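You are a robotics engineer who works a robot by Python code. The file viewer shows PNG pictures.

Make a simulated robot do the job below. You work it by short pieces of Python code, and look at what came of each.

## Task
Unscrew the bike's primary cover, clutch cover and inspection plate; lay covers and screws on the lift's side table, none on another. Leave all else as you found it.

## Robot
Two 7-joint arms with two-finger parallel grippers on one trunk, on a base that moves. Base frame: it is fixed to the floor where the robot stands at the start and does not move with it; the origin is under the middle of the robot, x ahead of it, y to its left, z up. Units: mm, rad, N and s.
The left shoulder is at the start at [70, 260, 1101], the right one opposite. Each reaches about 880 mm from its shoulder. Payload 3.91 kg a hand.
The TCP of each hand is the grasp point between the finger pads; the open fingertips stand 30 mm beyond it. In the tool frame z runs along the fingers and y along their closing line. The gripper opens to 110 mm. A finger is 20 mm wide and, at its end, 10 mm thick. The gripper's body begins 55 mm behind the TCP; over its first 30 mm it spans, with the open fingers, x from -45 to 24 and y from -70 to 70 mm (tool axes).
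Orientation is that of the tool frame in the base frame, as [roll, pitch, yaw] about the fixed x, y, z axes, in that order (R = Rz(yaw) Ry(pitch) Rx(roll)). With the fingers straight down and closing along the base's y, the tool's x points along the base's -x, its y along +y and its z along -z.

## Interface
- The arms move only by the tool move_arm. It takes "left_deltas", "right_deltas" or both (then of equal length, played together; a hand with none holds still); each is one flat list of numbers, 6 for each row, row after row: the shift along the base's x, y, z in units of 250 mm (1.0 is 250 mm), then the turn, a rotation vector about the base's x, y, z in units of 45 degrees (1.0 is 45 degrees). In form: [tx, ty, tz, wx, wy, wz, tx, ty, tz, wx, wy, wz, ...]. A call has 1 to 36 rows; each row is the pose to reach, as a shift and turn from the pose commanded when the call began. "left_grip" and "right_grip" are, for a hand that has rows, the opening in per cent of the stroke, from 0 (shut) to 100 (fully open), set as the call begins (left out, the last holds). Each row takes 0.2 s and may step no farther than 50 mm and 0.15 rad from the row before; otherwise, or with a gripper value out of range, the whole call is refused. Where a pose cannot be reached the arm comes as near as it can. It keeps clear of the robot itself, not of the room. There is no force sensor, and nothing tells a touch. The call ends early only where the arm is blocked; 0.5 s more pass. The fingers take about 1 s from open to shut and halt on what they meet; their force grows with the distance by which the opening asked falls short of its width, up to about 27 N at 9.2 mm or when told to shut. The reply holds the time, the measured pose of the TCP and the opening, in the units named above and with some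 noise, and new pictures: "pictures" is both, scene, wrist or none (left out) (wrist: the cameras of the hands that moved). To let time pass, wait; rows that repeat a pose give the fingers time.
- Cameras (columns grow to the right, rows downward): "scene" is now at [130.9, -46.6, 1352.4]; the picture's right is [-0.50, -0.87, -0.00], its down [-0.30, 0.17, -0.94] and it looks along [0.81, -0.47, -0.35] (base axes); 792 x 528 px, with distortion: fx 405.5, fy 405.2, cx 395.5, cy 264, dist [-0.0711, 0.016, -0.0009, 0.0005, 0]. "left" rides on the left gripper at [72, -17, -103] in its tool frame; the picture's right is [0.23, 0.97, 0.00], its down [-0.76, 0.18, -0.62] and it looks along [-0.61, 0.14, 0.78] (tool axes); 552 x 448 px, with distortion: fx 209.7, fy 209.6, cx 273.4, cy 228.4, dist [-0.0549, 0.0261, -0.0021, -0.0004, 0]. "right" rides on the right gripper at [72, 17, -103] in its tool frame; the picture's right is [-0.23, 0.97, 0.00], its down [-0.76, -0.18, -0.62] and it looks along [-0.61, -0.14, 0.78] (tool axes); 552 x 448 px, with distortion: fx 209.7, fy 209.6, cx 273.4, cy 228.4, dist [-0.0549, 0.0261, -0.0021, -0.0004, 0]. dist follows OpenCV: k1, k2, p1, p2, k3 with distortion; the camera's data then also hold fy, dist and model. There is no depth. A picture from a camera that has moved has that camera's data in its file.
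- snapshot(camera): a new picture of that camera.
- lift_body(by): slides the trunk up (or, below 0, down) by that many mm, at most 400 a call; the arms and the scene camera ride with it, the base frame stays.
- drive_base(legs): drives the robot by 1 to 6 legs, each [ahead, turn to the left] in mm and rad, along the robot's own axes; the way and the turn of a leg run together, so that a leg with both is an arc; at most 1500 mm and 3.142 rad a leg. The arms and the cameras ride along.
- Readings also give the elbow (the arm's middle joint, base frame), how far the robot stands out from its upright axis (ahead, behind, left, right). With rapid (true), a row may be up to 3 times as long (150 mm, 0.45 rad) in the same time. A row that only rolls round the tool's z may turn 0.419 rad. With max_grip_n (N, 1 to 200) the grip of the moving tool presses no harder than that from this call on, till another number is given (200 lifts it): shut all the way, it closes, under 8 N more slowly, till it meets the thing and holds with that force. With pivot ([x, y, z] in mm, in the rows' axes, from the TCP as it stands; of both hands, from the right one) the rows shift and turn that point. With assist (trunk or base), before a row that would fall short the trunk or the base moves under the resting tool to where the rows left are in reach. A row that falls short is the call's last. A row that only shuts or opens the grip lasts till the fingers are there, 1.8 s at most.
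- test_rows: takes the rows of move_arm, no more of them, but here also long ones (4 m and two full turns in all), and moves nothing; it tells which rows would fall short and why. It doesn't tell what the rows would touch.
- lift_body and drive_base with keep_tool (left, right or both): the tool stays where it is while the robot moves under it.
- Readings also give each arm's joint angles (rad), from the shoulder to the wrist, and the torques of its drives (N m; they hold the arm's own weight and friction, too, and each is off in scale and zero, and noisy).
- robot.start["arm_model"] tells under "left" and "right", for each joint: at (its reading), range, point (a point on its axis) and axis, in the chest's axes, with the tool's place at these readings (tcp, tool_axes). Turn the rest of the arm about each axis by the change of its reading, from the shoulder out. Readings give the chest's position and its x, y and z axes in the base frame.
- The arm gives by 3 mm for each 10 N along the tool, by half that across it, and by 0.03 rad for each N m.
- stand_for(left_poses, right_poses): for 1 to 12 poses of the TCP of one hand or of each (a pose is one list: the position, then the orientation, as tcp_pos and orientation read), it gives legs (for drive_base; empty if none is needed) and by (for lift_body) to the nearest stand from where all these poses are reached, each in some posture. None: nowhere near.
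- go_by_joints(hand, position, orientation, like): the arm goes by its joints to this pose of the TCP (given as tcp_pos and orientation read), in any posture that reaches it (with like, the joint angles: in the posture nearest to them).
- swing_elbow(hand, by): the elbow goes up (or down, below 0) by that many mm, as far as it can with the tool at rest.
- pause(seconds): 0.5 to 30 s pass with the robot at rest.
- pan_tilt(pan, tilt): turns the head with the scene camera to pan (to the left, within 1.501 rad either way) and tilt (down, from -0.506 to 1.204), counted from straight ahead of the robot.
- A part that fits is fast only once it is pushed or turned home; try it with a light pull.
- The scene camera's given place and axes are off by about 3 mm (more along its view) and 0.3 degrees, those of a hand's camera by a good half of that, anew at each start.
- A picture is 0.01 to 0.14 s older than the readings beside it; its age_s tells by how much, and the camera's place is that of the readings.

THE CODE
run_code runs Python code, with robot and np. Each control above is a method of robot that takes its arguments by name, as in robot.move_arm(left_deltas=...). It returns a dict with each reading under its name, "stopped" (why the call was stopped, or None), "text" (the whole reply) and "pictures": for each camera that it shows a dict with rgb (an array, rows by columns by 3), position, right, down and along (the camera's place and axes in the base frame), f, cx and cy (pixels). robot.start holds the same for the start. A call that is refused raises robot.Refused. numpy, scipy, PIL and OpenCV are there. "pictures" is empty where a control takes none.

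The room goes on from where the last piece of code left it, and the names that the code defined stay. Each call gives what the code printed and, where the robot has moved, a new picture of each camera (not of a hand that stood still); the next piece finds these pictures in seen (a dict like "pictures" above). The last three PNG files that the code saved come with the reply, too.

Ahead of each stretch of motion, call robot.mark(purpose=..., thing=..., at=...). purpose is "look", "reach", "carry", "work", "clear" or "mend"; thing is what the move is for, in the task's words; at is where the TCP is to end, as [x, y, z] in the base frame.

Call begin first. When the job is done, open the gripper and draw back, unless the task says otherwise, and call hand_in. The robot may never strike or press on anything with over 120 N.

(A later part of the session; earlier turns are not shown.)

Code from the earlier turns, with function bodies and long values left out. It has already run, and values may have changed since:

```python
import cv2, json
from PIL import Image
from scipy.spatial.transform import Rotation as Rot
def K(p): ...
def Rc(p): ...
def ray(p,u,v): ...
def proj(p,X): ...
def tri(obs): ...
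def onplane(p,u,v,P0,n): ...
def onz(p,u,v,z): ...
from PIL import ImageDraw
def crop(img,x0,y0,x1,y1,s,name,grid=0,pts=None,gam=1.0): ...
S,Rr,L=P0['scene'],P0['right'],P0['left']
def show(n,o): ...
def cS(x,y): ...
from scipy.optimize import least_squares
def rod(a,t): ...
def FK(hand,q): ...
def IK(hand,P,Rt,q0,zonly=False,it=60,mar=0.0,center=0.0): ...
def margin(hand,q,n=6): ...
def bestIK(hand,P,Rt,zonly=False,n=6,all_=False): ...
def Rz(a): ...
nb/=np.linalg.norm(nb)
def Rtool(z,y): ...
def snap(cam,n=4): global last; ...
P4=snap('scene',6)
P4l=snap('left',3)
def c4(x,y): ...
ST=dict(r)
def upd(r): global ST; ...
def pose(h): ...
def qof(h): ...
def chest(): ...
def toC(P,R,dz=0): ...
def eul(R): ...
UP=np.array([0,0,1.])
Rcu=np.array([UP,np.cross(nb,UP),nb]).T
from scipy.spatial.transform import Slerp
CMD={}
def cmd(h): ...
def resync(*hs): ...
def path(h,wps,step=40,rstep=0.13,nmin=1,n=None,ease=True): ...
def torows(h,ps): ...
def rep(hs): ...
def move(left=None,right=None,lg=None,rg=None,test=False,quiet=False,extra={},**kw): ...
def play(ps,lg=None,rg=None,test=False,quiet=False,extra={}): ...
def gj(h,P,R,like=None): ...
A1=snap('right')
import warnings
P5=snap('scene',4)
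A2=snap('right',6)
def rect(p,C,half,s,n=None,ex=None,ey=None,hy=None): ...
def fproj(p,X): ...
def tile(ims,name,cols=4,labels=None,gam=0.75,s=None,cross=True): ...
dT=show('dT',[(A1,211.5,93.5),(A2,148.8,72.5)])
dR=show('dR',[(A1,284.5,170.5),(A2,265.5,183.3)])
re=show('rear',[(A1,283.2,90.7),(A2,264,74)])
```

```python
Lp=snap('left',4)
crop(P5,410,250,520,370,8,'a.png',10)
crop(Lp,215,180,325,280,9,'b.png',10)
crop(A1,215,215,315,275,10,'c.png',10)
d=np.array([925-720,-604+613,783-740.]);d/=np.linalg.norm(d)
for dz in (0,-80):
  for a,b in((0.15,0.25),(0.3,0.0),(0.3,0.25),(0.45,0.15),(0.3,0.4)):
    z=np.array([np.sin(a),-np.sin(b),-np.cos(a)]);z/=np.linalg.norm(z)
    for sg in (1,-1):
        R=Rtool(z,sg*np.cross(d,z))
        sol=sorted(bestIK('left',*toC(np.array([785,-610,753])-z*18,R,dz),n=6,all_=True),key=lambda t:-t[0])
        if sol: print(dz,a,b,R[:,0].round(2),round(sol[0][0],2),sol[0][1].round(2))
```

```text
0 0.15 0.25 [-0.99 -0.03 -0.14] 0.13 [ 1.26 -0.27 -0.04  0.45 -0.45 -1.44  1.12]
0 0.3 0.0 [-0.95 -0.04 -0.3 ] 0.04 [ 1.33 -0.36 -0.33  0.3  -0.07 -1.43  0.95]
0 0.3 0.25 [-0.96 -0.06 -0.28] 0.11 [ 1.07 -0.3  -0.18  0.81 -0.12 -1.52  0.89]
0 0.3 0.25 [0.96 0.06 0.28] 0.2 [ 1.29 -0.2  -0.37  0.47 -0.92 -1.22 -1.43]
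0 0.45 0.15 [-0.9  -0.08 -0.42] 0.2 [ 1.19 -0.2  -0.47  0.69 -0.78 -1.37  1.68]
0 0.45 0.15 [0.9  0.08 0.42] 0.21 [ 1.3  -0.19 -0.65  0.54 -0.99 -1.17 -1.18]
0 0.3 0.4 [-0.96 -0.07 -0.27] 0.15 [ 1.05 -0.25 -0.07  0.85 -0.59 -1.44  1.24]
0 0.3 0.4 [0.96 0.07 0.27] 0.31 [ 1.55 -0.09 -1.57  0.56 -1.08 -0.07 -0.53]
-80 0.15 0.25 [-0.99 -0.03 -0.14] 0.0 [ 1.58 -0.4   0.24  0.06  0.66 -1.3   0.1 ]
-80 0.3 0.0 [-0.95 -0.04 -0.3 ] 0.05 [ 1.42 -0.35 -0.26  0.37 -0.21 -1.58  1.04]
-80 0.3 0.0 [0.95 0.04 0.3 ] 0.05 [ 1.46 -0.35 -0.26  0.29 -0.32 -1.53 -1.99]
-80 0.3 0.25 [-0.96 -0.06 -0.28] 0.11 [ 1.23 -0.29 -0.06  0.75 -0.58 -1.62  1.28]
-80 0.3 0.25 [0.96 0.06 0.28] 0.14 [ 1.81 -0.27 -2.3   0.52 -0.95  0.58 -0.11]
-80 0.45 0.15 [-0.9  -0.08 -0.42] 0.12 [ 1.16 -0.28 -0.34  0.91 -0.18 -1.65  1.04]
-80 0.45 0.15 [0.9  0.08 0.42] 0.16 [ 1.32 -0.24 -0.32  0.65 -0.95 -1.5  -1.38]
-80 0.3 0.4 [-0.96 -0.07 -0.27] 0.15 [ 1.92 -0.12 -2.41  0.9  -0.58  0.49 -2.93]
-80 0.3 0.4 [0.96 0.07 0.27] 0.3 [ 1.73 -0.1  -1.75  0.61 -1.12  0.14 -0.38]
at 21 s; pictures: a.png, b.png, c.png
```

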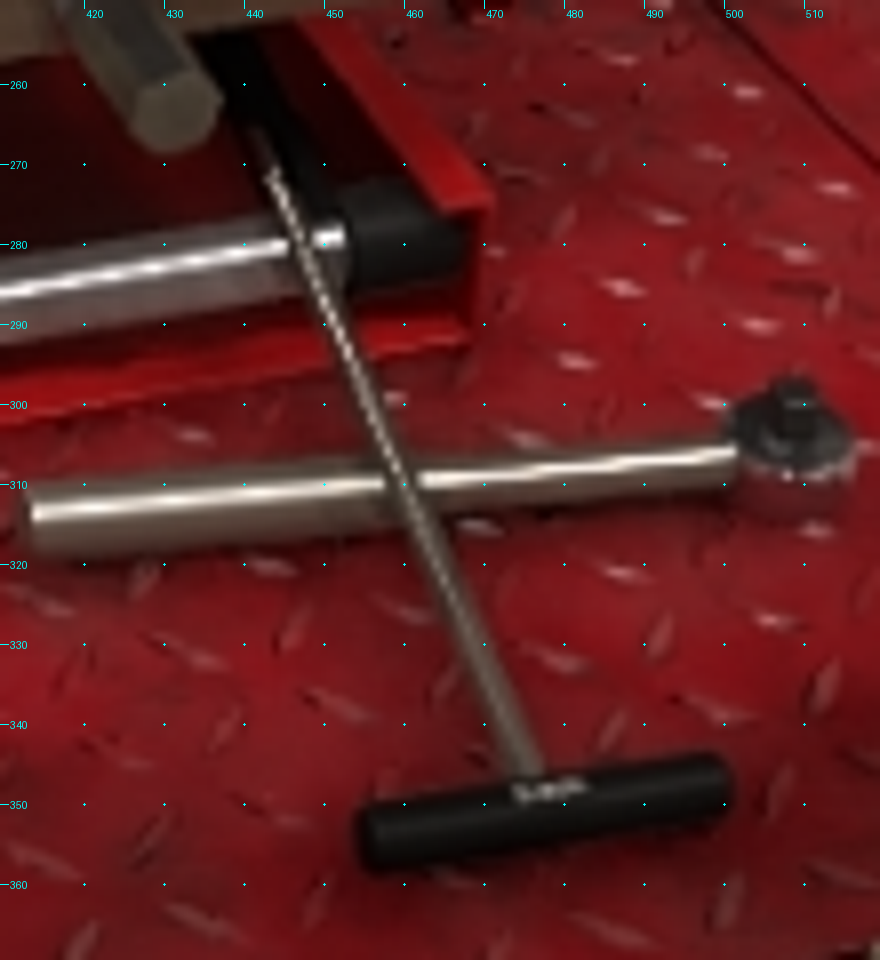

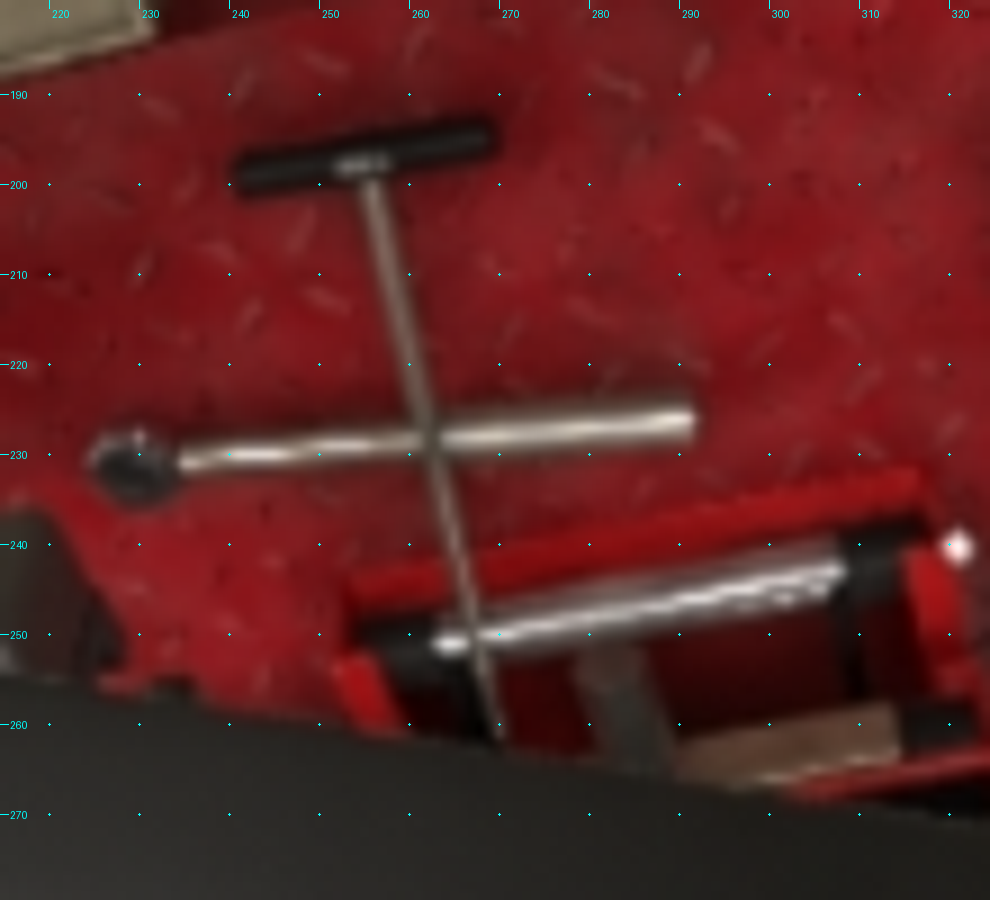

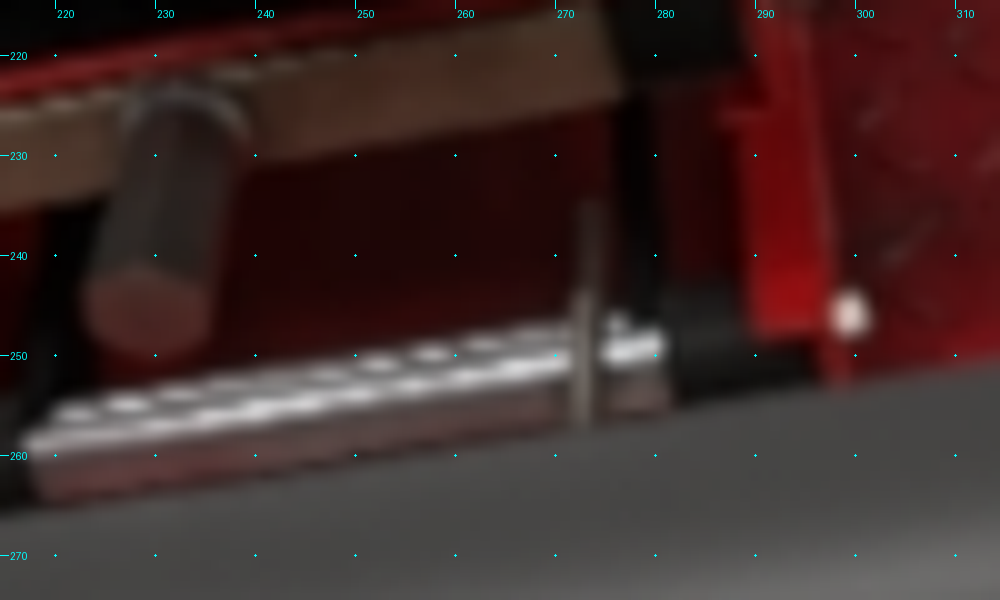

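```python
KT=show('tip',[(P5,441.5,265.3),(A1,273.6,234.3)])
KH=show('H',[(P5,477.3,351),(Lp,255,197),(P4,473,381),(P4l,257,185.5),(L,58.5,150)])
show('HL',[(P5,454,354.3),(Lp,269.8,194.5),(L,77.5,153.5)])
show('HR',[(P5,501,347.3),(Lp,240.5,199.3),(L,39.5,146.5)])
show('ratchet end',[(P5,413.3,314.5),(Lp,291.5,226),(L,104,193)])
show('hexdrive',[(P5,431.3,263),(A1,229.3,245.5),(Lp,281.5,253)])
d=(KT-KH);print(np.linalg.norm(d));d/=np.linalg.norm(d);print(d)
KH0,KT0=KH.copy(),KT.copy()
z=np.array([np.sin(.25),-np.sin(.35),-np.cos(.25)]);z/=np.linalg.norm(z)
Rg=Rtool(z,np.cross(d,z))
if Rg[0,0]>0: Rg=Rg@np.diag([-1,-1,1])
print(Rg)
G=KH+d*68
for P in (G-z*16,G-z*110,G-z*16+[-120,60,200]):
    for m,q in sorted(bestIK('left',*toC(P,Rg),n=10,all_=True),key=lambda t:-t[0])[:4]:
        print(P.round(),round(m,2),q.round(2),(chest()[1]@FK('left',q)[2][3]+chest()[0]).round())
```

```text
tip [ 952.9 -610.   777.6] [1.59, 1.59]
H [ 718.  -614.5  738.7] [3.29, 3.39, 2.93, 2.83, 1.42]
HL [ 718.7 -570.3  734.1] [4.05, 3.64, 1.7]
HR [ 715.  -657.1  743. ] [2.05, 2.23, 1.12]
ratchet end [ 838.4 -521.5  741. ] [2.28, 2.59, 0.33]
hexdrive [ 844.6 -557.   852.5] [4.8, 0.51, 4.42]
238.1194809419736
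[0.986 0.019 0.163]
[[-0.972  0.036  0.234]
 [-0.044  0.945 -0.324]
 [-0.233 -0.325 -0.917]]
[ 781. -608.  764.] 0.19 [ 1.18 -0.22 -0.14  0.6  -0.76 -1.33  1.44] [ 539. -330.  908.]
[ 781. -608.  764.] 0.03 [ 1.6  -0.37  2.22  0.29  1.01  0.37 -1.33] [ 538. -359. 1013.]
[ 781. -608.  764.] 0.03 [ 1.07 -0.37 -0.06  0.78  0.34 -1.47  0.38] [ 493. -368.  879.]
[ 781. -608.  764.] 0.03 [ 1.07 -0.37 -0.06  0.77  0.34 -1.47  0.37] [ 493. -368.  879.]
[ 759. -578.  851.] 0.21 [ 1.97 -0.06 -2.35  1.05 -0.65  0.46 -2.95] [ 558. -293. 1147.]
[ 759. -578.  851.] 0.21 [ 1.97 -0.06 -2.35  1.05 -0.65  0.46 -2.95] [ 558. -293. 1147.]
[ 759. -578.  851.] 0.21 [ 1.97 -0.06 -2.35  1.05 -0.65  0.46 -2.95] [ 558. -293. 1147.]
[ 759. -578.  851.] 0.09 [ 1.07 -0.31 -0.2   1.09  0.45 -1.8   0.35] [ 503. -355.  875.]
[ 661. -548.  964.] 0.49 [ 2.22  0.09 -2.06  1.47 -0.91  0.37 -2.82] [ 536. -229. 1238.]
at 21 s; pictures: none, as the robot has not moved
```

```python
a_=np.cross(UP,d);a_/=np.linalg.norm(a_)   # handle axis (to left)
Rk0=np.array([a_,np.cross(d,a_),d]).T     # key frame: x handle, y up-ish, z shaft
TLk=(Rk0.T@(G-z*16-KH),Rk0.T@Rg)
res=[]
for Hx,Hy,Hz in [(540,-620,930),(560,-680,930),(540,-560,950),(580,-640,880),(560,-620,1000)]:
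  for yaw in (0,0.3,0.6):
    for pit in (0,0.16):
      for roll in (0,-0.3):
        dd=np.array([np.cos(yaw)*np.cos(pit),np.sin(yaw)*np.cos(pit),np.sin(pit)]);aa=np.cross(UP,dd);aa/=np.linalg.norm(aa)
        Rk=np.array([aa,np.cross(dd,aa),dd]).T@Rz(roll);H=np.array([Hx,Hy,Hz])
        ql=IK('left',*toC(H+Rk@TLk[0],Rk@TLk[1]),[2.22,0.09,-2.06,1.47,-0.91,0.37,-2.82],center=0.5)
        qr=IK('right',*toC(H-dd*50,Rk),[1.5,.5,-1.6,1.9,0,-.8,-3+1.4],center=0.5,zonly=False)
        qr2=IK('right',toC(H-dd*50,Rk)[0],toC(H,Rk)[1][:,2],[1.5,.5,-1.6,1.9,0,-.8,0],center=0.5,zonly=True)
        if ql is not None and qr2 is not None: res.append((min(margin('left',ql,7),margin('right',qr2)),Hx,Hy,Hz,yaw,pit,roll,ql.round(2),qr2.round(2)))
for r_ in sorted(res,key=lambda t:-t[0])[:8]:print(r_)
move(left=[(G-z*110+[-60,20,110],None),(G-z*110,Rg),(G-z*16,Rg)],test=True)
```

```text
(np.float64(0.411587047001154), 580, -640, 880, 0.6, 0, -0.3, array([ 1.95,  0.08, -1.81,  1.63, -1.05, -0.21, -2.12]), array([ 0.75,  0.9 , -0.92,  2.09, -0.17, -0.08,  0.  ]))
(np.float64(0.36054617267725086), 560, -680, 930, 0.6, 0, -0.3, array([ 2.06, -0.04, -1.81,  1.51, -1.06, -0.07, -2.09]), array([ 0.84,  1.04, -0.9 ,  2.13, -0.2 , -0.01,  0.  ]))
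(np.float64(0.34041005371583144), 580, -640, 880, 0.6, 0.16, -0.3, array([ 2.02, -0.01, -1.87,  1.63, -1.13, -0.24, -2.1 ]), array([ 0.65,  0.86, -0.93,  2.03,  0.01,  0.05,  0.  ]))
(np.float64(0.31074388448947154), 580, -640, 880, 0.6, 0, 0, array([ 2.06, -0.09, -1.98,  1.33, -1.07,  0.27, -2.22]), array([ 0.75,  0.9 , -0.92,  2.09, -0.17, -0.08,  0.  ]))
(np.float64(0.30818034768758507), 580, -640, 880, 0.3, 0.16, -0.3, array([ 1.97,  0.08, -1.85,  1.58, -0.94, -0.17, -2.51]), array([ 0.51,  0.75, -0.91,  2.21,  0.23, -0.36,  0.  ]))
(np.float64(0.27337708349099954), 560, -680, 930, 0.6, 0.16, -0.3, array([ 2.13, -0.13, -1.86,  1.48, -1.13, -0.08, -2.1 ]), array([ 0.73,  1.  , -0.91,  2.09,  0.01,  0.08,  0.  ]))
(np.float64(0.26338829125691854), 540, -620, 930, 0.6, 0.16, -0.3, array([ 2.18, -0.  , -1.84,  1.78, -1.16, -0.14, -1.94]), array([ 0.68,  0.94, -0.92,  2.25,  0.01, -0.11,  0.  ]))
(np.float64(0.25914315369005525), 560, -620, 1000, 0.6, 0.16, -0.3, array([ 2.29,  0.03, -1.84,  1.65, -1.15,  0.03, -2.07]), array([ 0.9 ,  0.92, -0.9 ,  2.25, -0.11, -0.2 ,  0.  ]))
left hand would fall short: row 5, 6, 7, 8, 9, 10 (row 5: joint 3, 7 at its end (1 is at the shoulder); short by 10.0 mm and 0.0 rad; another posture of the arm reaches the last pose; with assist the robot looks for a place from which the rows are in reach)
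at 21 s; pictures: scene
```

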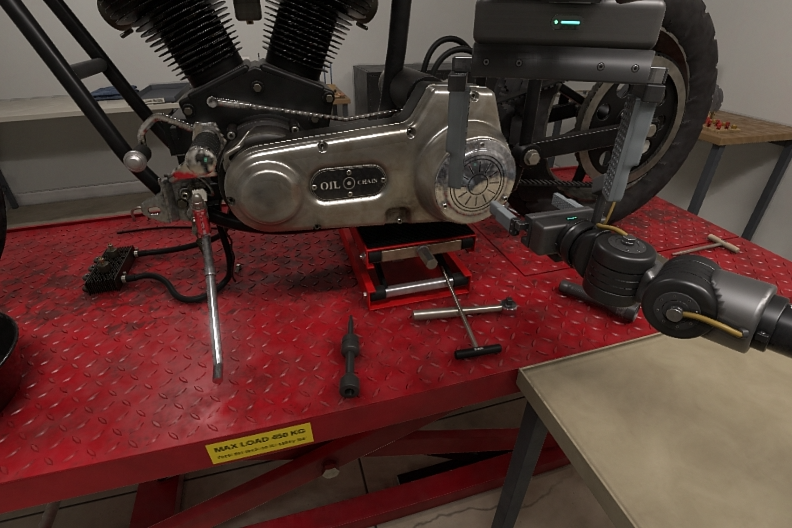

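```python
def Rgr(a,b):
    z=np.array([np.sin(a),-np.sin(b),-np.sqrt(1-np.sin(a)**2-np.sin(b)**2)])
    R=Rtool(z,np.cross(d,z))
    return R@np.diag([-1,-1,1]) if R[0,0]>0 else R
for a in (0.15,0.25,0.4,0.55):
  for b in (0.25,0.35,0.45):
    R=Rgr(a,b);z=R[:,2]
    out=[]
    for dz in (0,-100):
        q=IK('left',*toC(G-z*18,R,dz),[1.97,-0.06,-2.35,1.05,-0.65,0.46,-2.9],center=0.3)
        out.append(None if q is None else q.round(2))
    print(a,b,out)
    move(left=[(G-z*110+[-110,40,130],R),(G-z*110,R),(G-z*18,R)],test=True)
```

```text
0.15 0.25 [None, None]
left hand would fall short: row 15 (row 15: joint 3, 7 at its end (1 is at the shoulder); short by 31.0 mm and 0.0 rad; another posture of the arm reaches the last pose; with assist the robot looks for a place from which the rows are in reach)
0.15 0.35 [array([ 1.72, -0.2 , -2.57,  0.64, -0.44,  0.7 , -2.92]), array([ 1.9 , -0.2 , -2.57,  0.68, -0.46,  0.83, -2.88])]
every row is in reach
0.15 0.45 [array([ 1.75, -0.11, -2.49,  0.78, -0.37,  0.57, -2.92]), array([ 1.93, -0.11, -2.49,  0.83, -0.39,  0.69, -2.86])]
every row is in reach
0.25 0.25 [array([ 1.72, -0.27, -2.57,  0.59, -0.61,  0.64, -2.98]), array([ 1.9 , -0.27, -2.57,  0.63, -0.65,  0.78, -2.97])]
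every row is in reach
0.25 0.35 [array([ 1.76, -0.17, -2.49,  0.78, -0.51,  0.49, -2.93]), array([ 1.95, -0.17, -2.5 ,  0.83, -0.52,  0.63, -2.88])]
every row is in reach
0.25 0.45 [array([ 1.76, -0.08, -2.39,  0.9 , -0.46,  0.36, -2.97]), array([ 1.94, -0.07, -2.38,  0.94, -0.51,  0.49, -2.92])]
every row is in reach
0.4 0.25 [array([ 1.77, -0.23, -2.45,  0.8 , -0.68,  0.32, -2.96]), array([ 1.96, -0.23, -2.47,  0.85, -0.7 ,  0.48, -2.92])]
every row is in reach
0.4 0.35 [array([ 1.77, -0.13, -2.34,  0.93, -0.63,  0.18, -2.98]), array([ 1.95, -0.12, -2.33,  0.97, -0.68,  0.32, -2.94])]
every row is in reach
0.4 0.45 [array([ 1.76, -0.04, -2.28,  1.04, -0.55,  0.07, -2.99]), array([ 1.94, -0.03, -2.25,  1.08, -0.63,  0.19, -2.95])]
every row is in reach
0.55 0.25 [array([ 1.75, -0.19, -2.31,  0.92, -0.78,  0.01, -2.99]), array([ 1.95, -0.19, -2.3 ,  0.97, -0.83,  0.16, -2.95])]
every row is in reach
0.55 0.35 [array([ 1.75, -0.1 , -2.25,  1.05, -0.7 , -0.11, -2.97]), array([ 1.93, -0.08, -2.21,  1.1 , -0.78,  0.02, -2.94])]
every row is in reach
0.55 0.45 [array([ 1.74, -0.02, -2.23,  1.15, -0.59, -0.2 , -2.97]), array([ 1.91,  0.01, -2.16,  1.2 , -0.7 , -0.09, -2.93])]
every row is in reach
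at 21 s; pictures: scene
```

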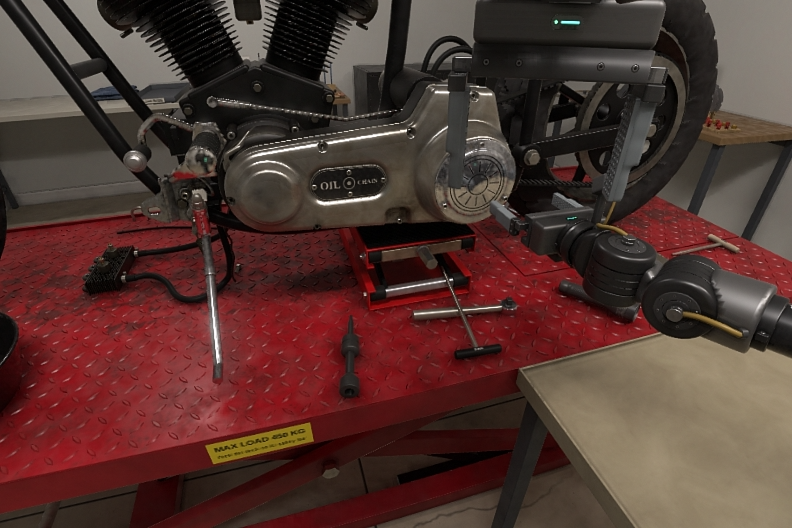

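```python
Rg=Rgr(0.3,0.33);zg=Rg[:,2]
def Rkey(yaw,pit,roll):
    dd=np.array([np.cos(yaw)*np.cos(pit),np.sin(yaw)*np.cos(pit),np.sin(pit)]);aa=np.cross(UP,dd);aa/=np.linalg.norm(aa)
    return np.array([aa,np.cross(dd,aa),dd]).T@Rz(roll)
Rkh=Rkey(0.45,0.05,-0.15);Hh=np.array([575,-645,900.])
Rrh=Rkh@Rz(np.pi)
rw=Hh-Rkh[:,2]*85
robot.mark(purpose="clear",thing="right hand back from the clutch cover, to take the key",at=rw.tolist())
move(right=[([640,-730,960],Rcu@Rz(0.6)),(rw,Rrh)],test=True)
move(right=[([640,-730,960],Rcu@Rz(0.6)),(rw,Rrh)],rg=45)
robot.mark(purpose="reach",thing="5 mm T-handle key",at=(G-zg*18).tolist())
wp=[(G-zg*100+[-90,50,150],Rg),(G-zg*85,Rg)]
move(left=wp,test=True)
```

```text
every row is in reach
right t 24.2 pos [ 498.5 -682.3  895.1] err [-0.1 -0.4 -0.7] rot err [ 0.005 -0.001 -0.003] w 44.5 q [ 1.1   1.08 -1.58  2.27  0.38 -0.26 -0.62]
every row is in reach
at 24 s; pictures: scene, right
```

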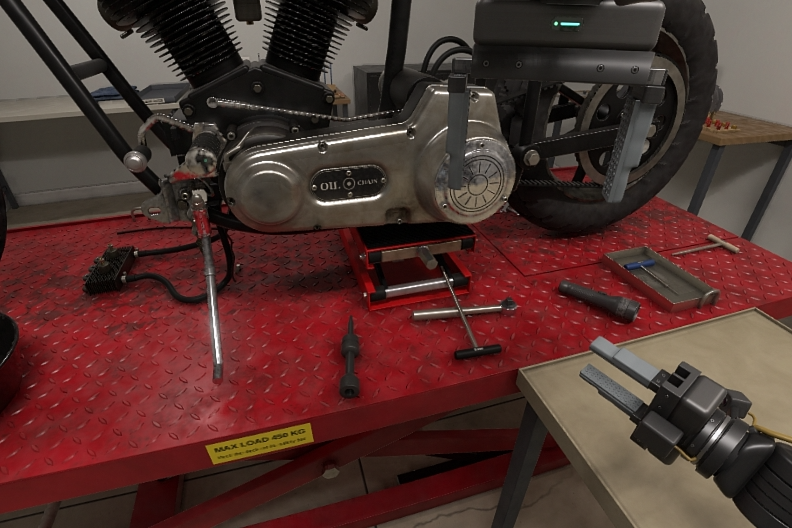

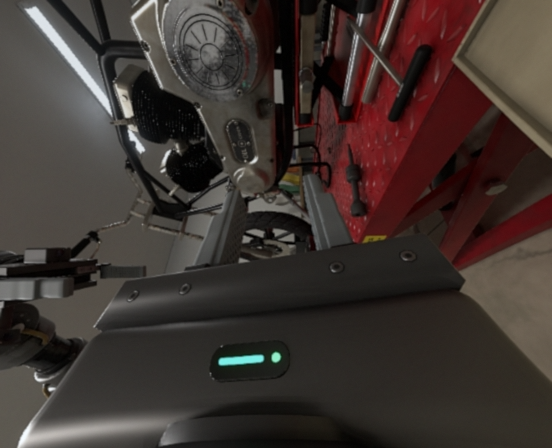

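```python
A3=snap('right',6)
Image.fromarray(rect(A3,[885,-480,1020],330,2.2,hy=170)).save('b.png')
move(left=wp,lg=26)
L1=snap('left',4);A4=snap('right',4)
crop(L1,130,40,420,270,4,'a.png',10,pts=fproj(L1,[KH,G,KT]))
crop(A4,300,0,480,150,6,'c.png',10,pts=fproj(A4,[KH,G,KT]))
```

```text
left t 27.5 pos [ 759.1 -585.9  826.8] err [-0.9 -0.2  0.6] rot err [-0.001 -0.001 -0.003] w 26.2 q [ 1.97 -0.1  -2.46  1.1  -0.54  0.38 -2.83]
at 27 s; pictures: scene, left, b.png, a.png, c.png
```

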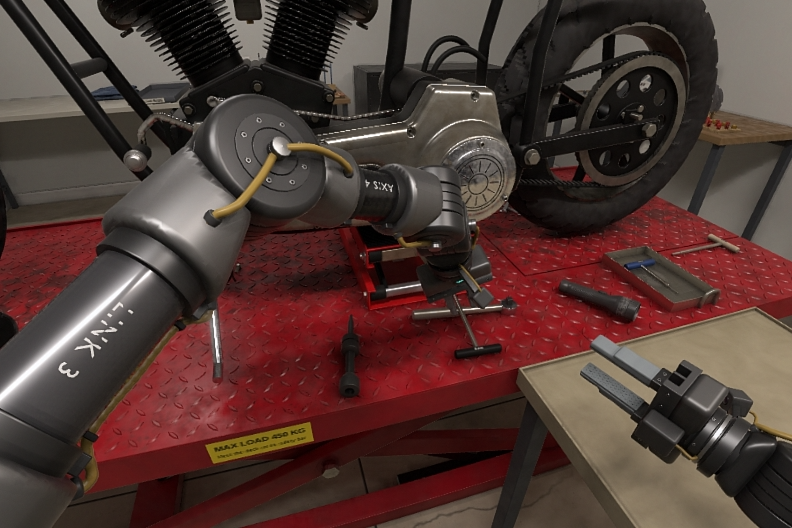

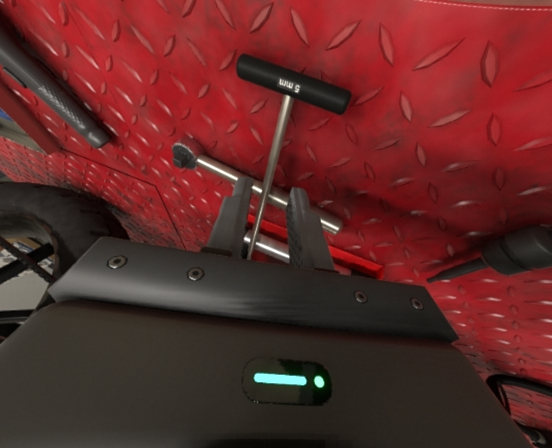

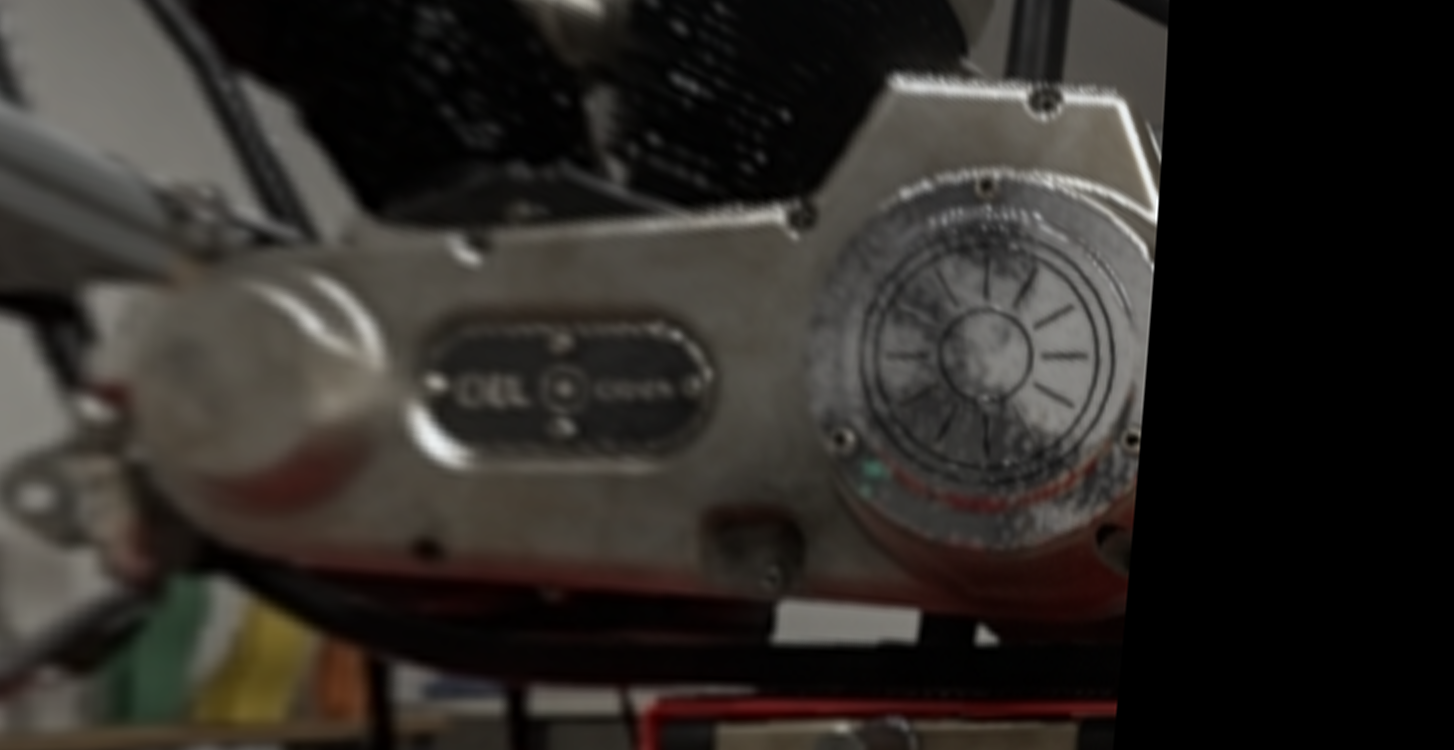

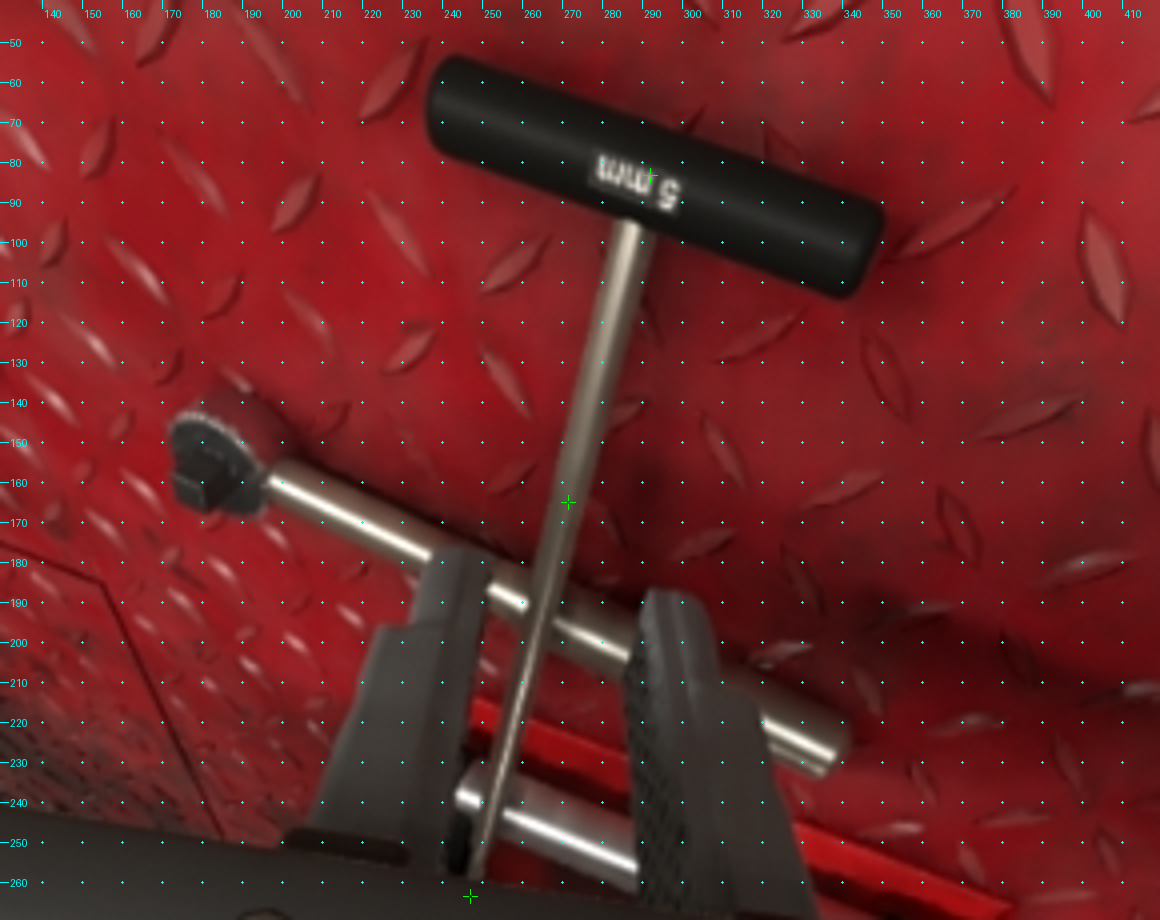

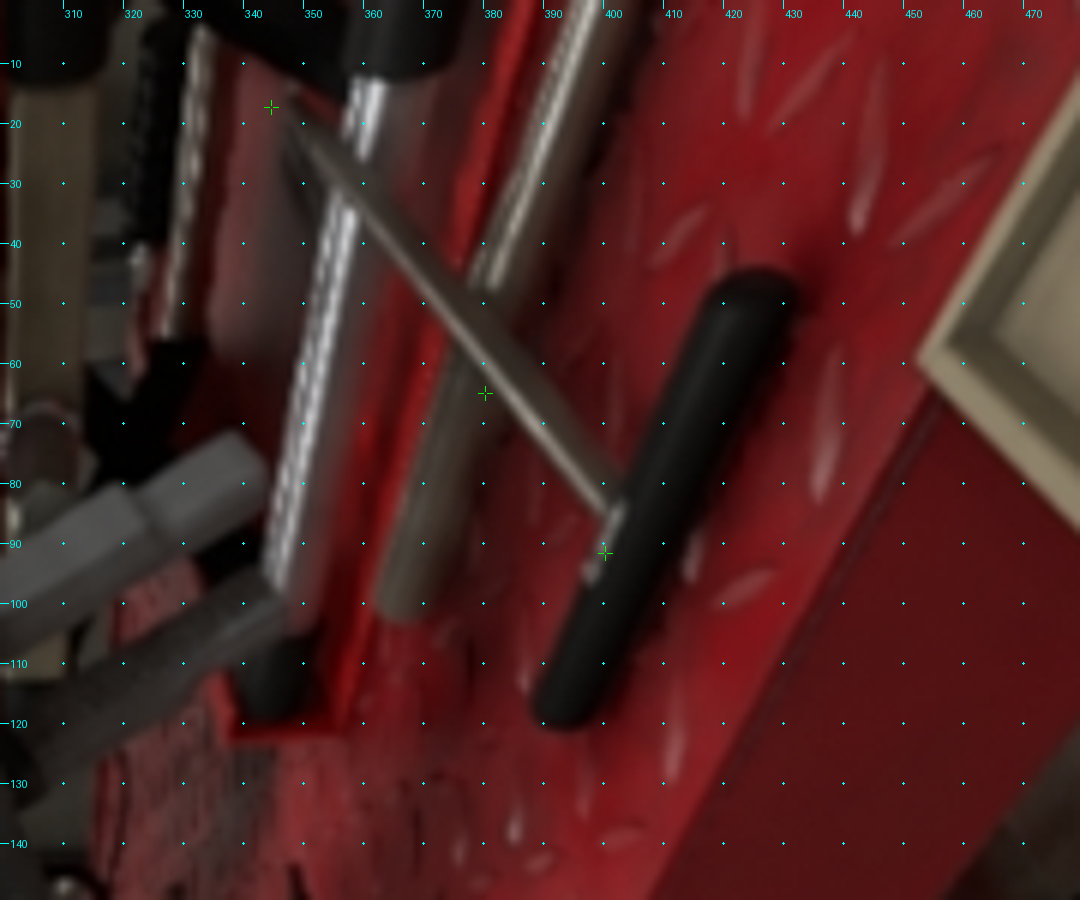

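```python
def planeof(p,a,b):
    o,d1=ray(p,*a);_,d2=ray(p,*b);n=np.cross(d1,d2);n/=np.linalg.norm(n);return n,o
def line2(pl1,pl2):
    dd=np.cross(pl1[0],pl2[0]);dd/=np.linalg.norm(dd)
    X=np.linalg.solve(np.array([pl1[0],pl2[0],dd]),[pl1[0]@pl1[1],pl2[0]@pl2[1],0]);return X,dd
X,dd=line2(planeof(L1,(288,97),(248.5,257)),planeof(A4,(401,83),(348,19)))
if dd[0]<0:dd=-dd
for x in (718,785,950):print(X+dd*(x-X[0])/dd[0])
print(dd,G)
show('H',[(L1,291,83.5),(A4,406.5,88)])
show('HR',[(L1,239,65),(A4,424.5,48)])
show('HL',[(L1,345,103),(A4,393,117)])
show('rat',[(L1,337,226),(A4,366,100)])
print(fproj(A4,[pose('left')[0]+pose('left')[1]@np.array([0,s*18,30]) for s in(-1,1)]))
```

```text
[ 718.    -616.642  732.094]
[ 785.    -615.017  744.495]
[ 950.    -611.016  775.036]
[0.983 0.024 0.182] [ 785.111 -613.196  749.827]
H [ 721.  -617.   731.6] [0.1, 0.1]
HR [ 720.9 -660.   733.2] [0.85, 0.85]
HL [ 720.7 -574.3  731.3] [0.99, 0.99]
rat [ 841.7 -523.7  734. ] [0.1, 0.1]
[[342.875  75.877]
 [346.133  97.71 ]]
at 27 s; pictures: none, as the robot has not moved
```

```python
KH0=np.array([721,-617,732.]);d=dd.copy();G=np.array([788,-615,745.])
Pg=G-zg*21
robot.mark(purpose="reach",thing="5 mm T-handle key",at=Pg.tolist())
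move(left=[(Pg,Rg)],lg=20,step=25)
def grip(h,w,n=None,force=None):
    ex={} if force is None else {'max_grip_n':force}
    r=play({h:[cmd(h)]*(n or 1)},lg=w if h=='left' else None,rg=w if h=='right' else None,extra=ex);return r
grip('left',0)
LG0=pose('left')
L2=snap('left',3);A5=snap('right',3)
crop(L2,130,0,420,270,4,'a.png',10)
crop(A5,300,0,480,150,6,'c.png',10)
```

```text
left t 28.7 pos [ 779.2 -608.6  764.7] err [-2.6 -0.4  0.8] rot err [-0.     0.001 -0.002] w 20.0 q [ 1.78 -0.2  -2.54  0.81 -0.49  0.45 -2.88]
left t 29.5 pos [ 779.7 -608.   764.4] err [-2.1  0.2  0.5] rot err [-0.     0.002 -0.004] w 7.5 q [ 1.78 -0.2  -2.54  0.82 -0.49  0.44 -2.88]
at 30 s; pictures: scene, left, a.png, c.png
```

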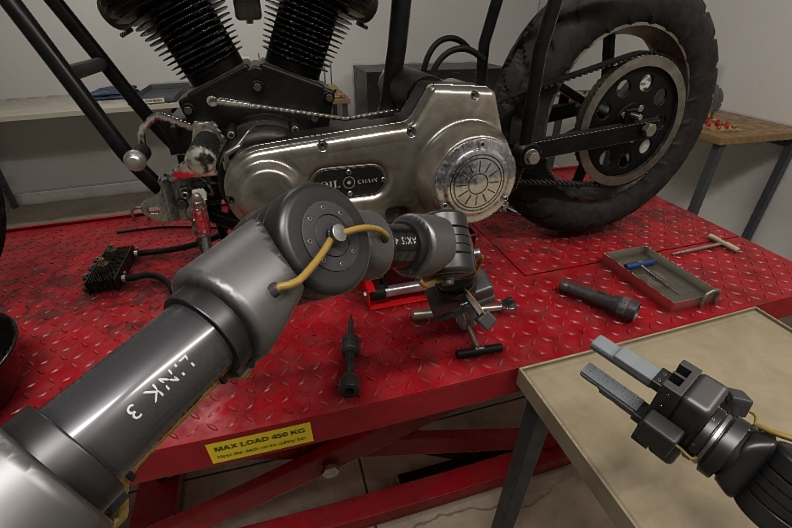

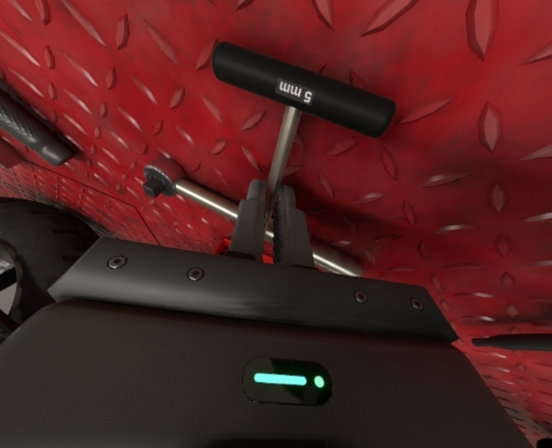

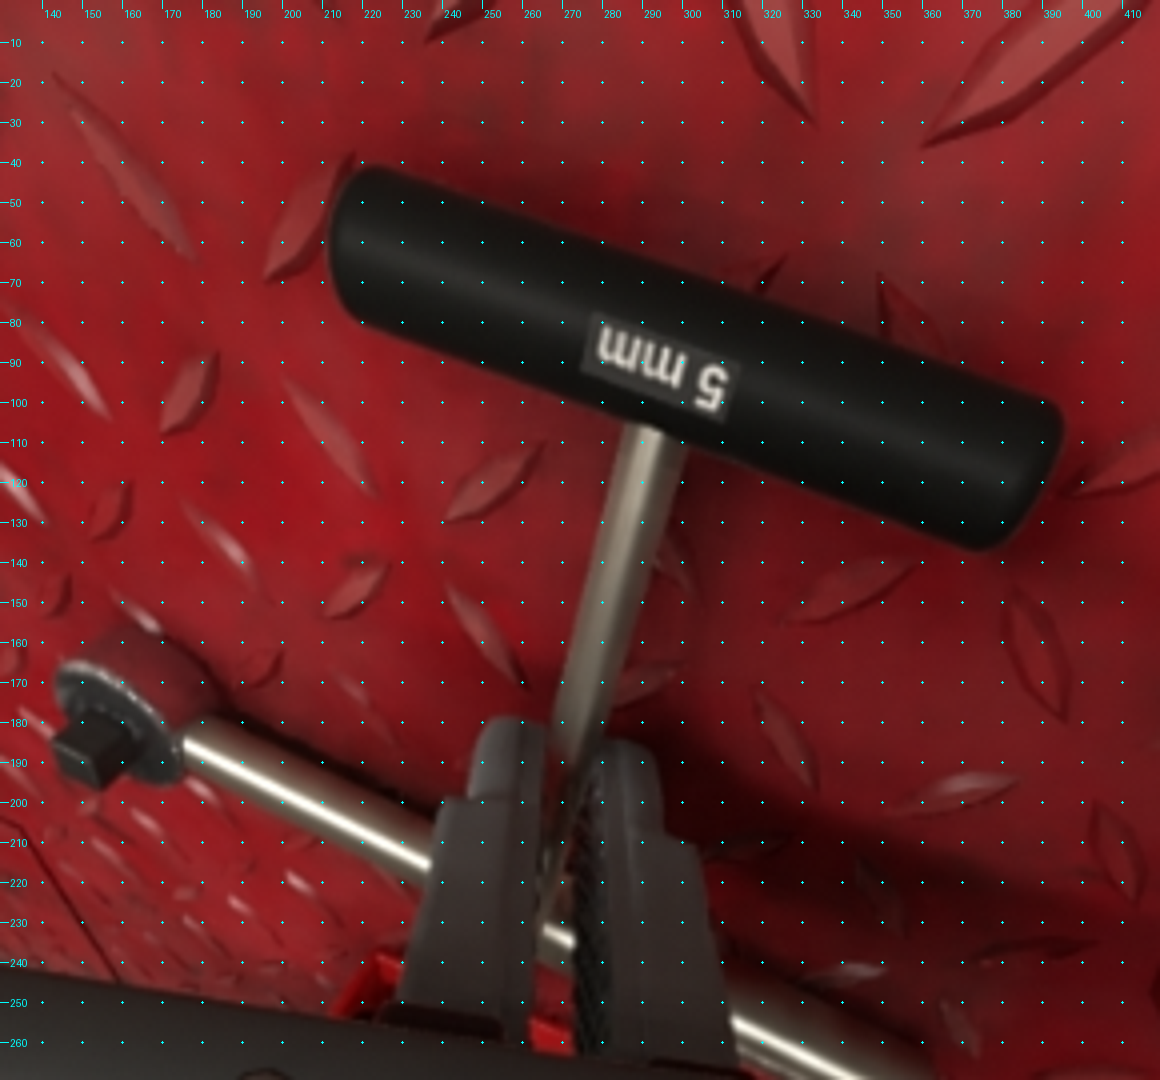

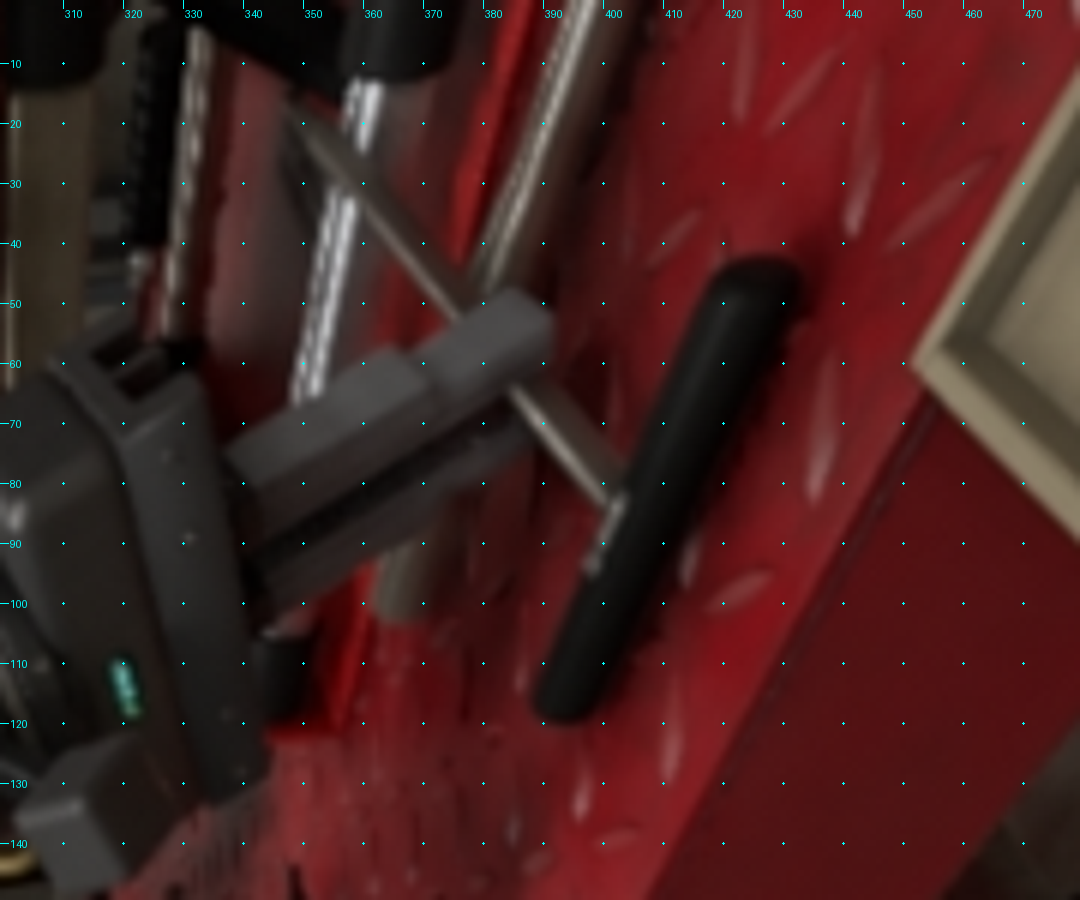

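```python
a_=np.cross(UP,d);a_/=np.linalg.norm(a_);Rk0=np.array([a_,np.cross(d,a_),d]).T
KH0=np.array([721,-618,732.])
TLk=(Rk0.T@(LG0[0]-KH0),Rk0.T@LG0[1])
def LfromK(H,Rk): return (np.array(H)+Rk@TLk[0],Rk@TLk[1])
wp=[LfromK(KH0+[-8,0,22],Rk0),LfromK([595,-617,775],Rkey(0.05,0.14,0)),LfromK(Hh,Rkh)]
robot.mark(purpose="carry",thing="5 mm T-handle key, to the right hand",at=wp[-1][0].tolist())
r=move(left=wp,test=True)
if 'every row' in r['text']:
    move(left=wp,step=35)
    L3=snap('left',3);A6=snap('right',4);P6=snap('scene',3)
    kp=[Hh,Hh+Rkh[:,0]*43,Hh-Rkh[:,0]*43,Hh+Rkh[:,2]*237]
    crop(L3,130,0,420,270,4,'a.png',10,pts=fproj(L3,kp))
    crop(A6,150,0,420,260,4,'b.png',10,pts=fproj(A6,kp))
```

```text
every row is in reach
left t 31.8 pos [ 626.7 -608.7  922.5] err [ 0.2 -1.5 -0.3] rot err [ 0.005 -0.    -0.004] w 7.5 q [ 2.22 -0.09 -2.14  1.51 -0.8   0.18 -2.16]
at 32 s; pictures: scene, left, a.png, b.png
```

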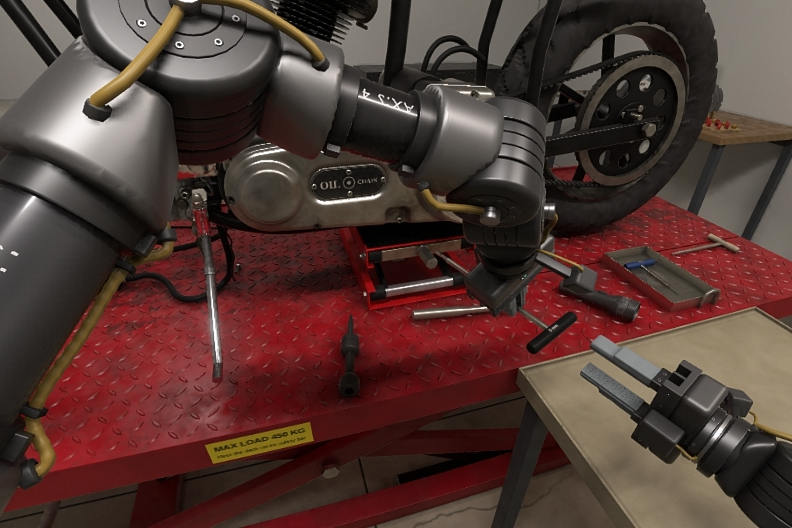

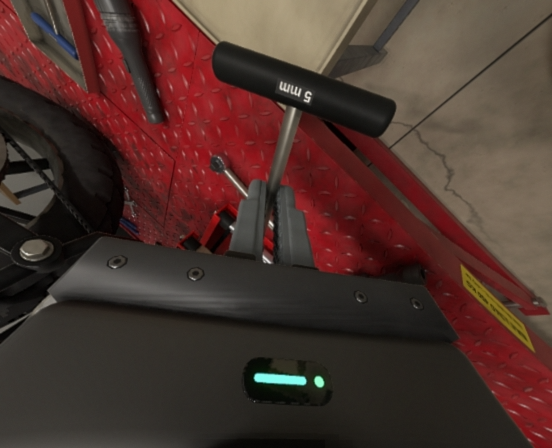

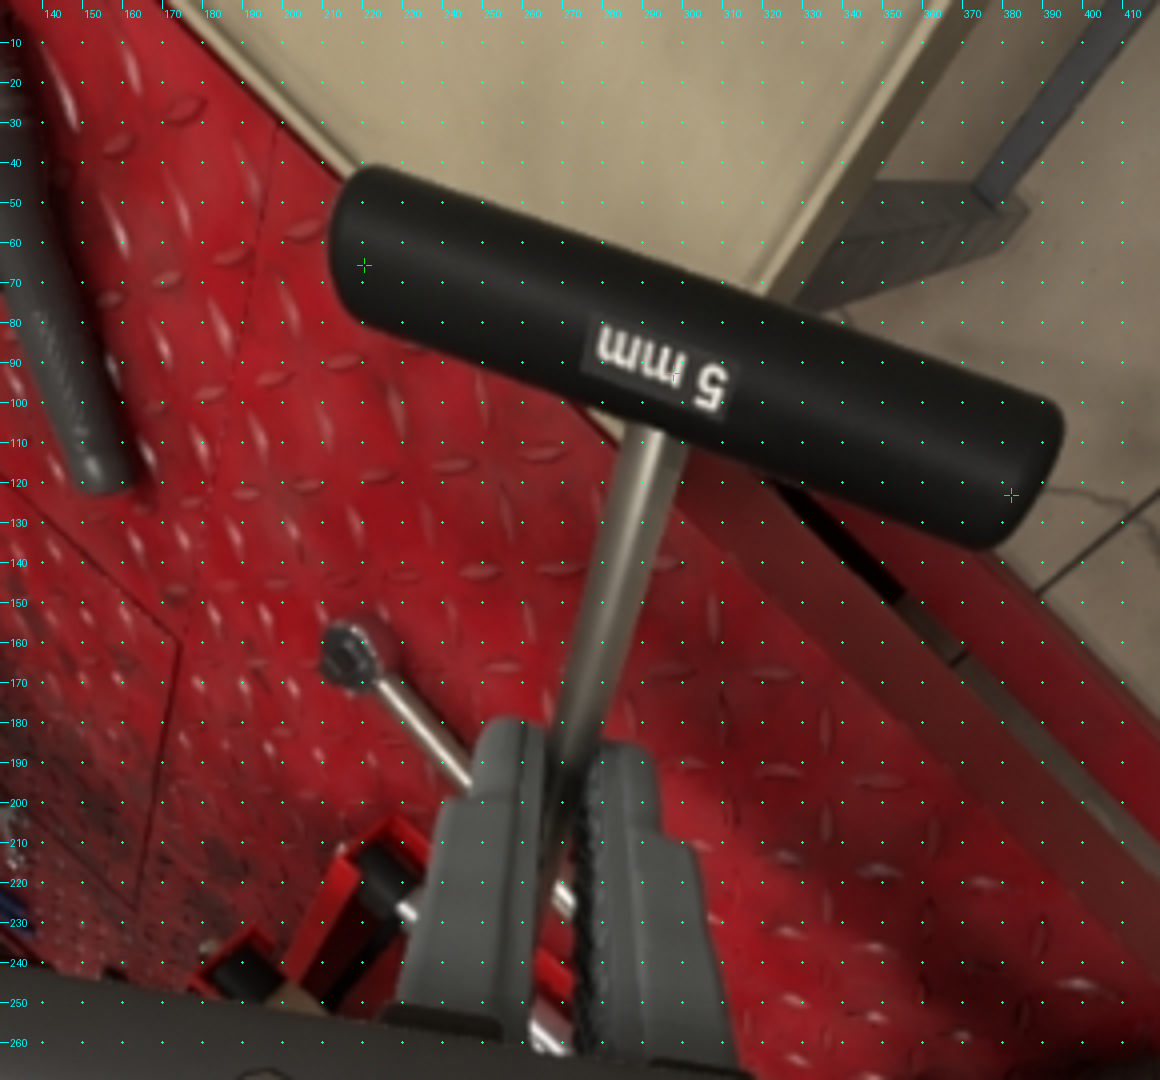

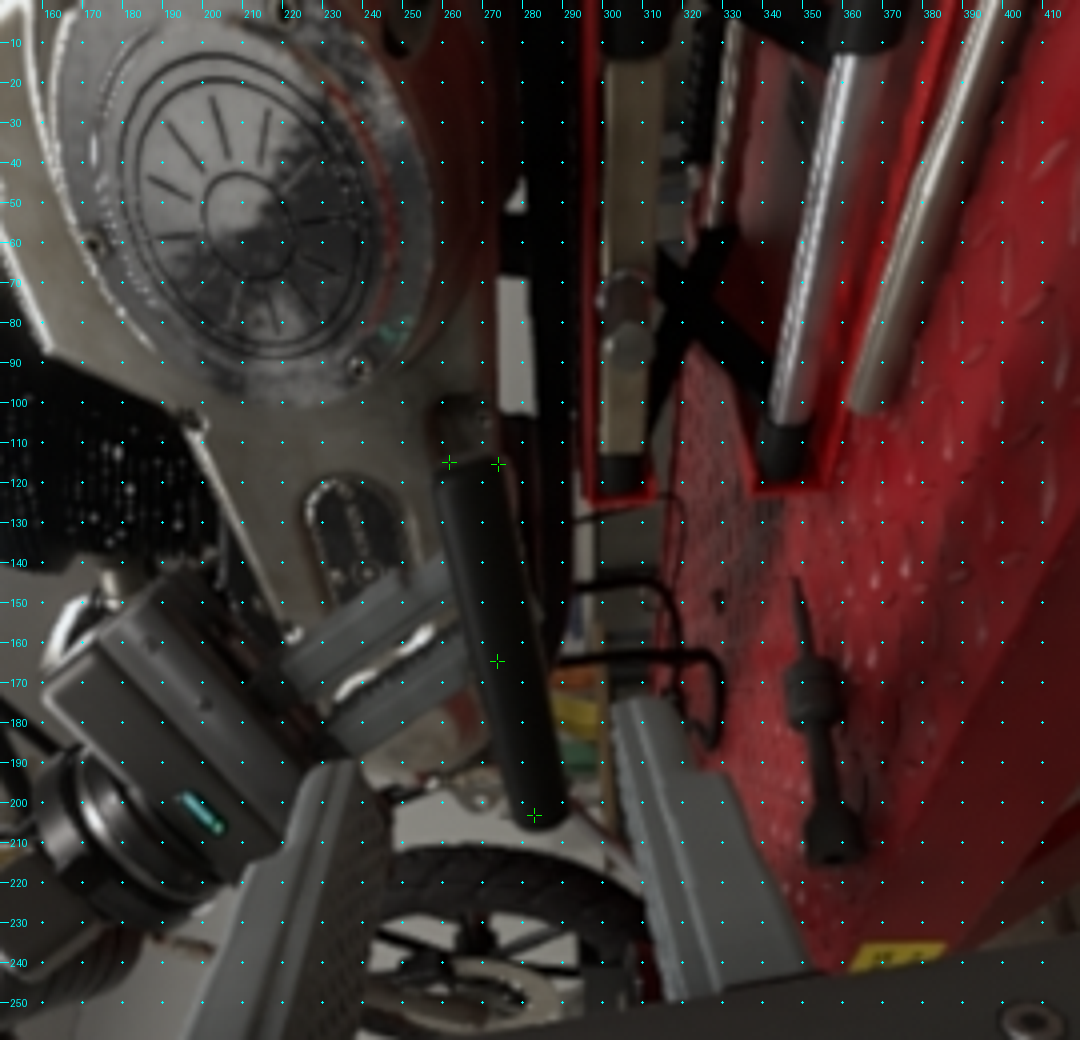

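```python
crop(P6,420,235,590,365,8,'a.png',10,pts=fproj(P6,kp))
def raydist(p,uv,X,dv):
    o,r_=ray(p,*uv);n=np.cross(r_,dv);n/=np.linalg.norm(n);return (X-o)@n
def res(x):
    H=Hh+x[:3];R=Rot.from_rotvec(x[3:6]).as_matrix()@Rkh;rh,rs=x[6:8];e=[]
    for p,uv in[(L3,(225,41)),(L3,(390,99)),(L3,(220,79.5)),(L3,(372,136.5)),(A6,(258,121)),(A6,(277.5,202)),(A6,(276,115)),(A6,(291,201))]:
        e.append(abs(raydist(p,uv,H,R[:,0]))-rh)
    for p,uv in[(L3,(286,106)),(L3,(267.5,180)),(L3,(301,111)),(L3,(279.5,184))]:
        e.append(abs(raydist(p,uv,H,R[:,2]))-rs)
    e.append((rs-4)*2)
    T=pose('left');e.append((H+R[:,2]*67-T[0])@T[1][:,1]);e.append(30*R[:,2]@T[1][:,1])
    e+=list(x[3:6]*20)
    return e
s=least_squares(res,[0,0,0,0,0,0,9,4]);print(s.x,np.round(s.fun,2))
```

```text
[-0.709 -1.501 -2.522  0.022  0.006 -0.002  7.755  4.089] [ 0.48  0.5   0.49  0.42 -0.22 -0.8  -0.05 -0.83  0.01  0.18  0.07  0.1   0.18 -0.03  0.05  0.44  0.12 -0.04]
at 32 s; pictures: a.png
```

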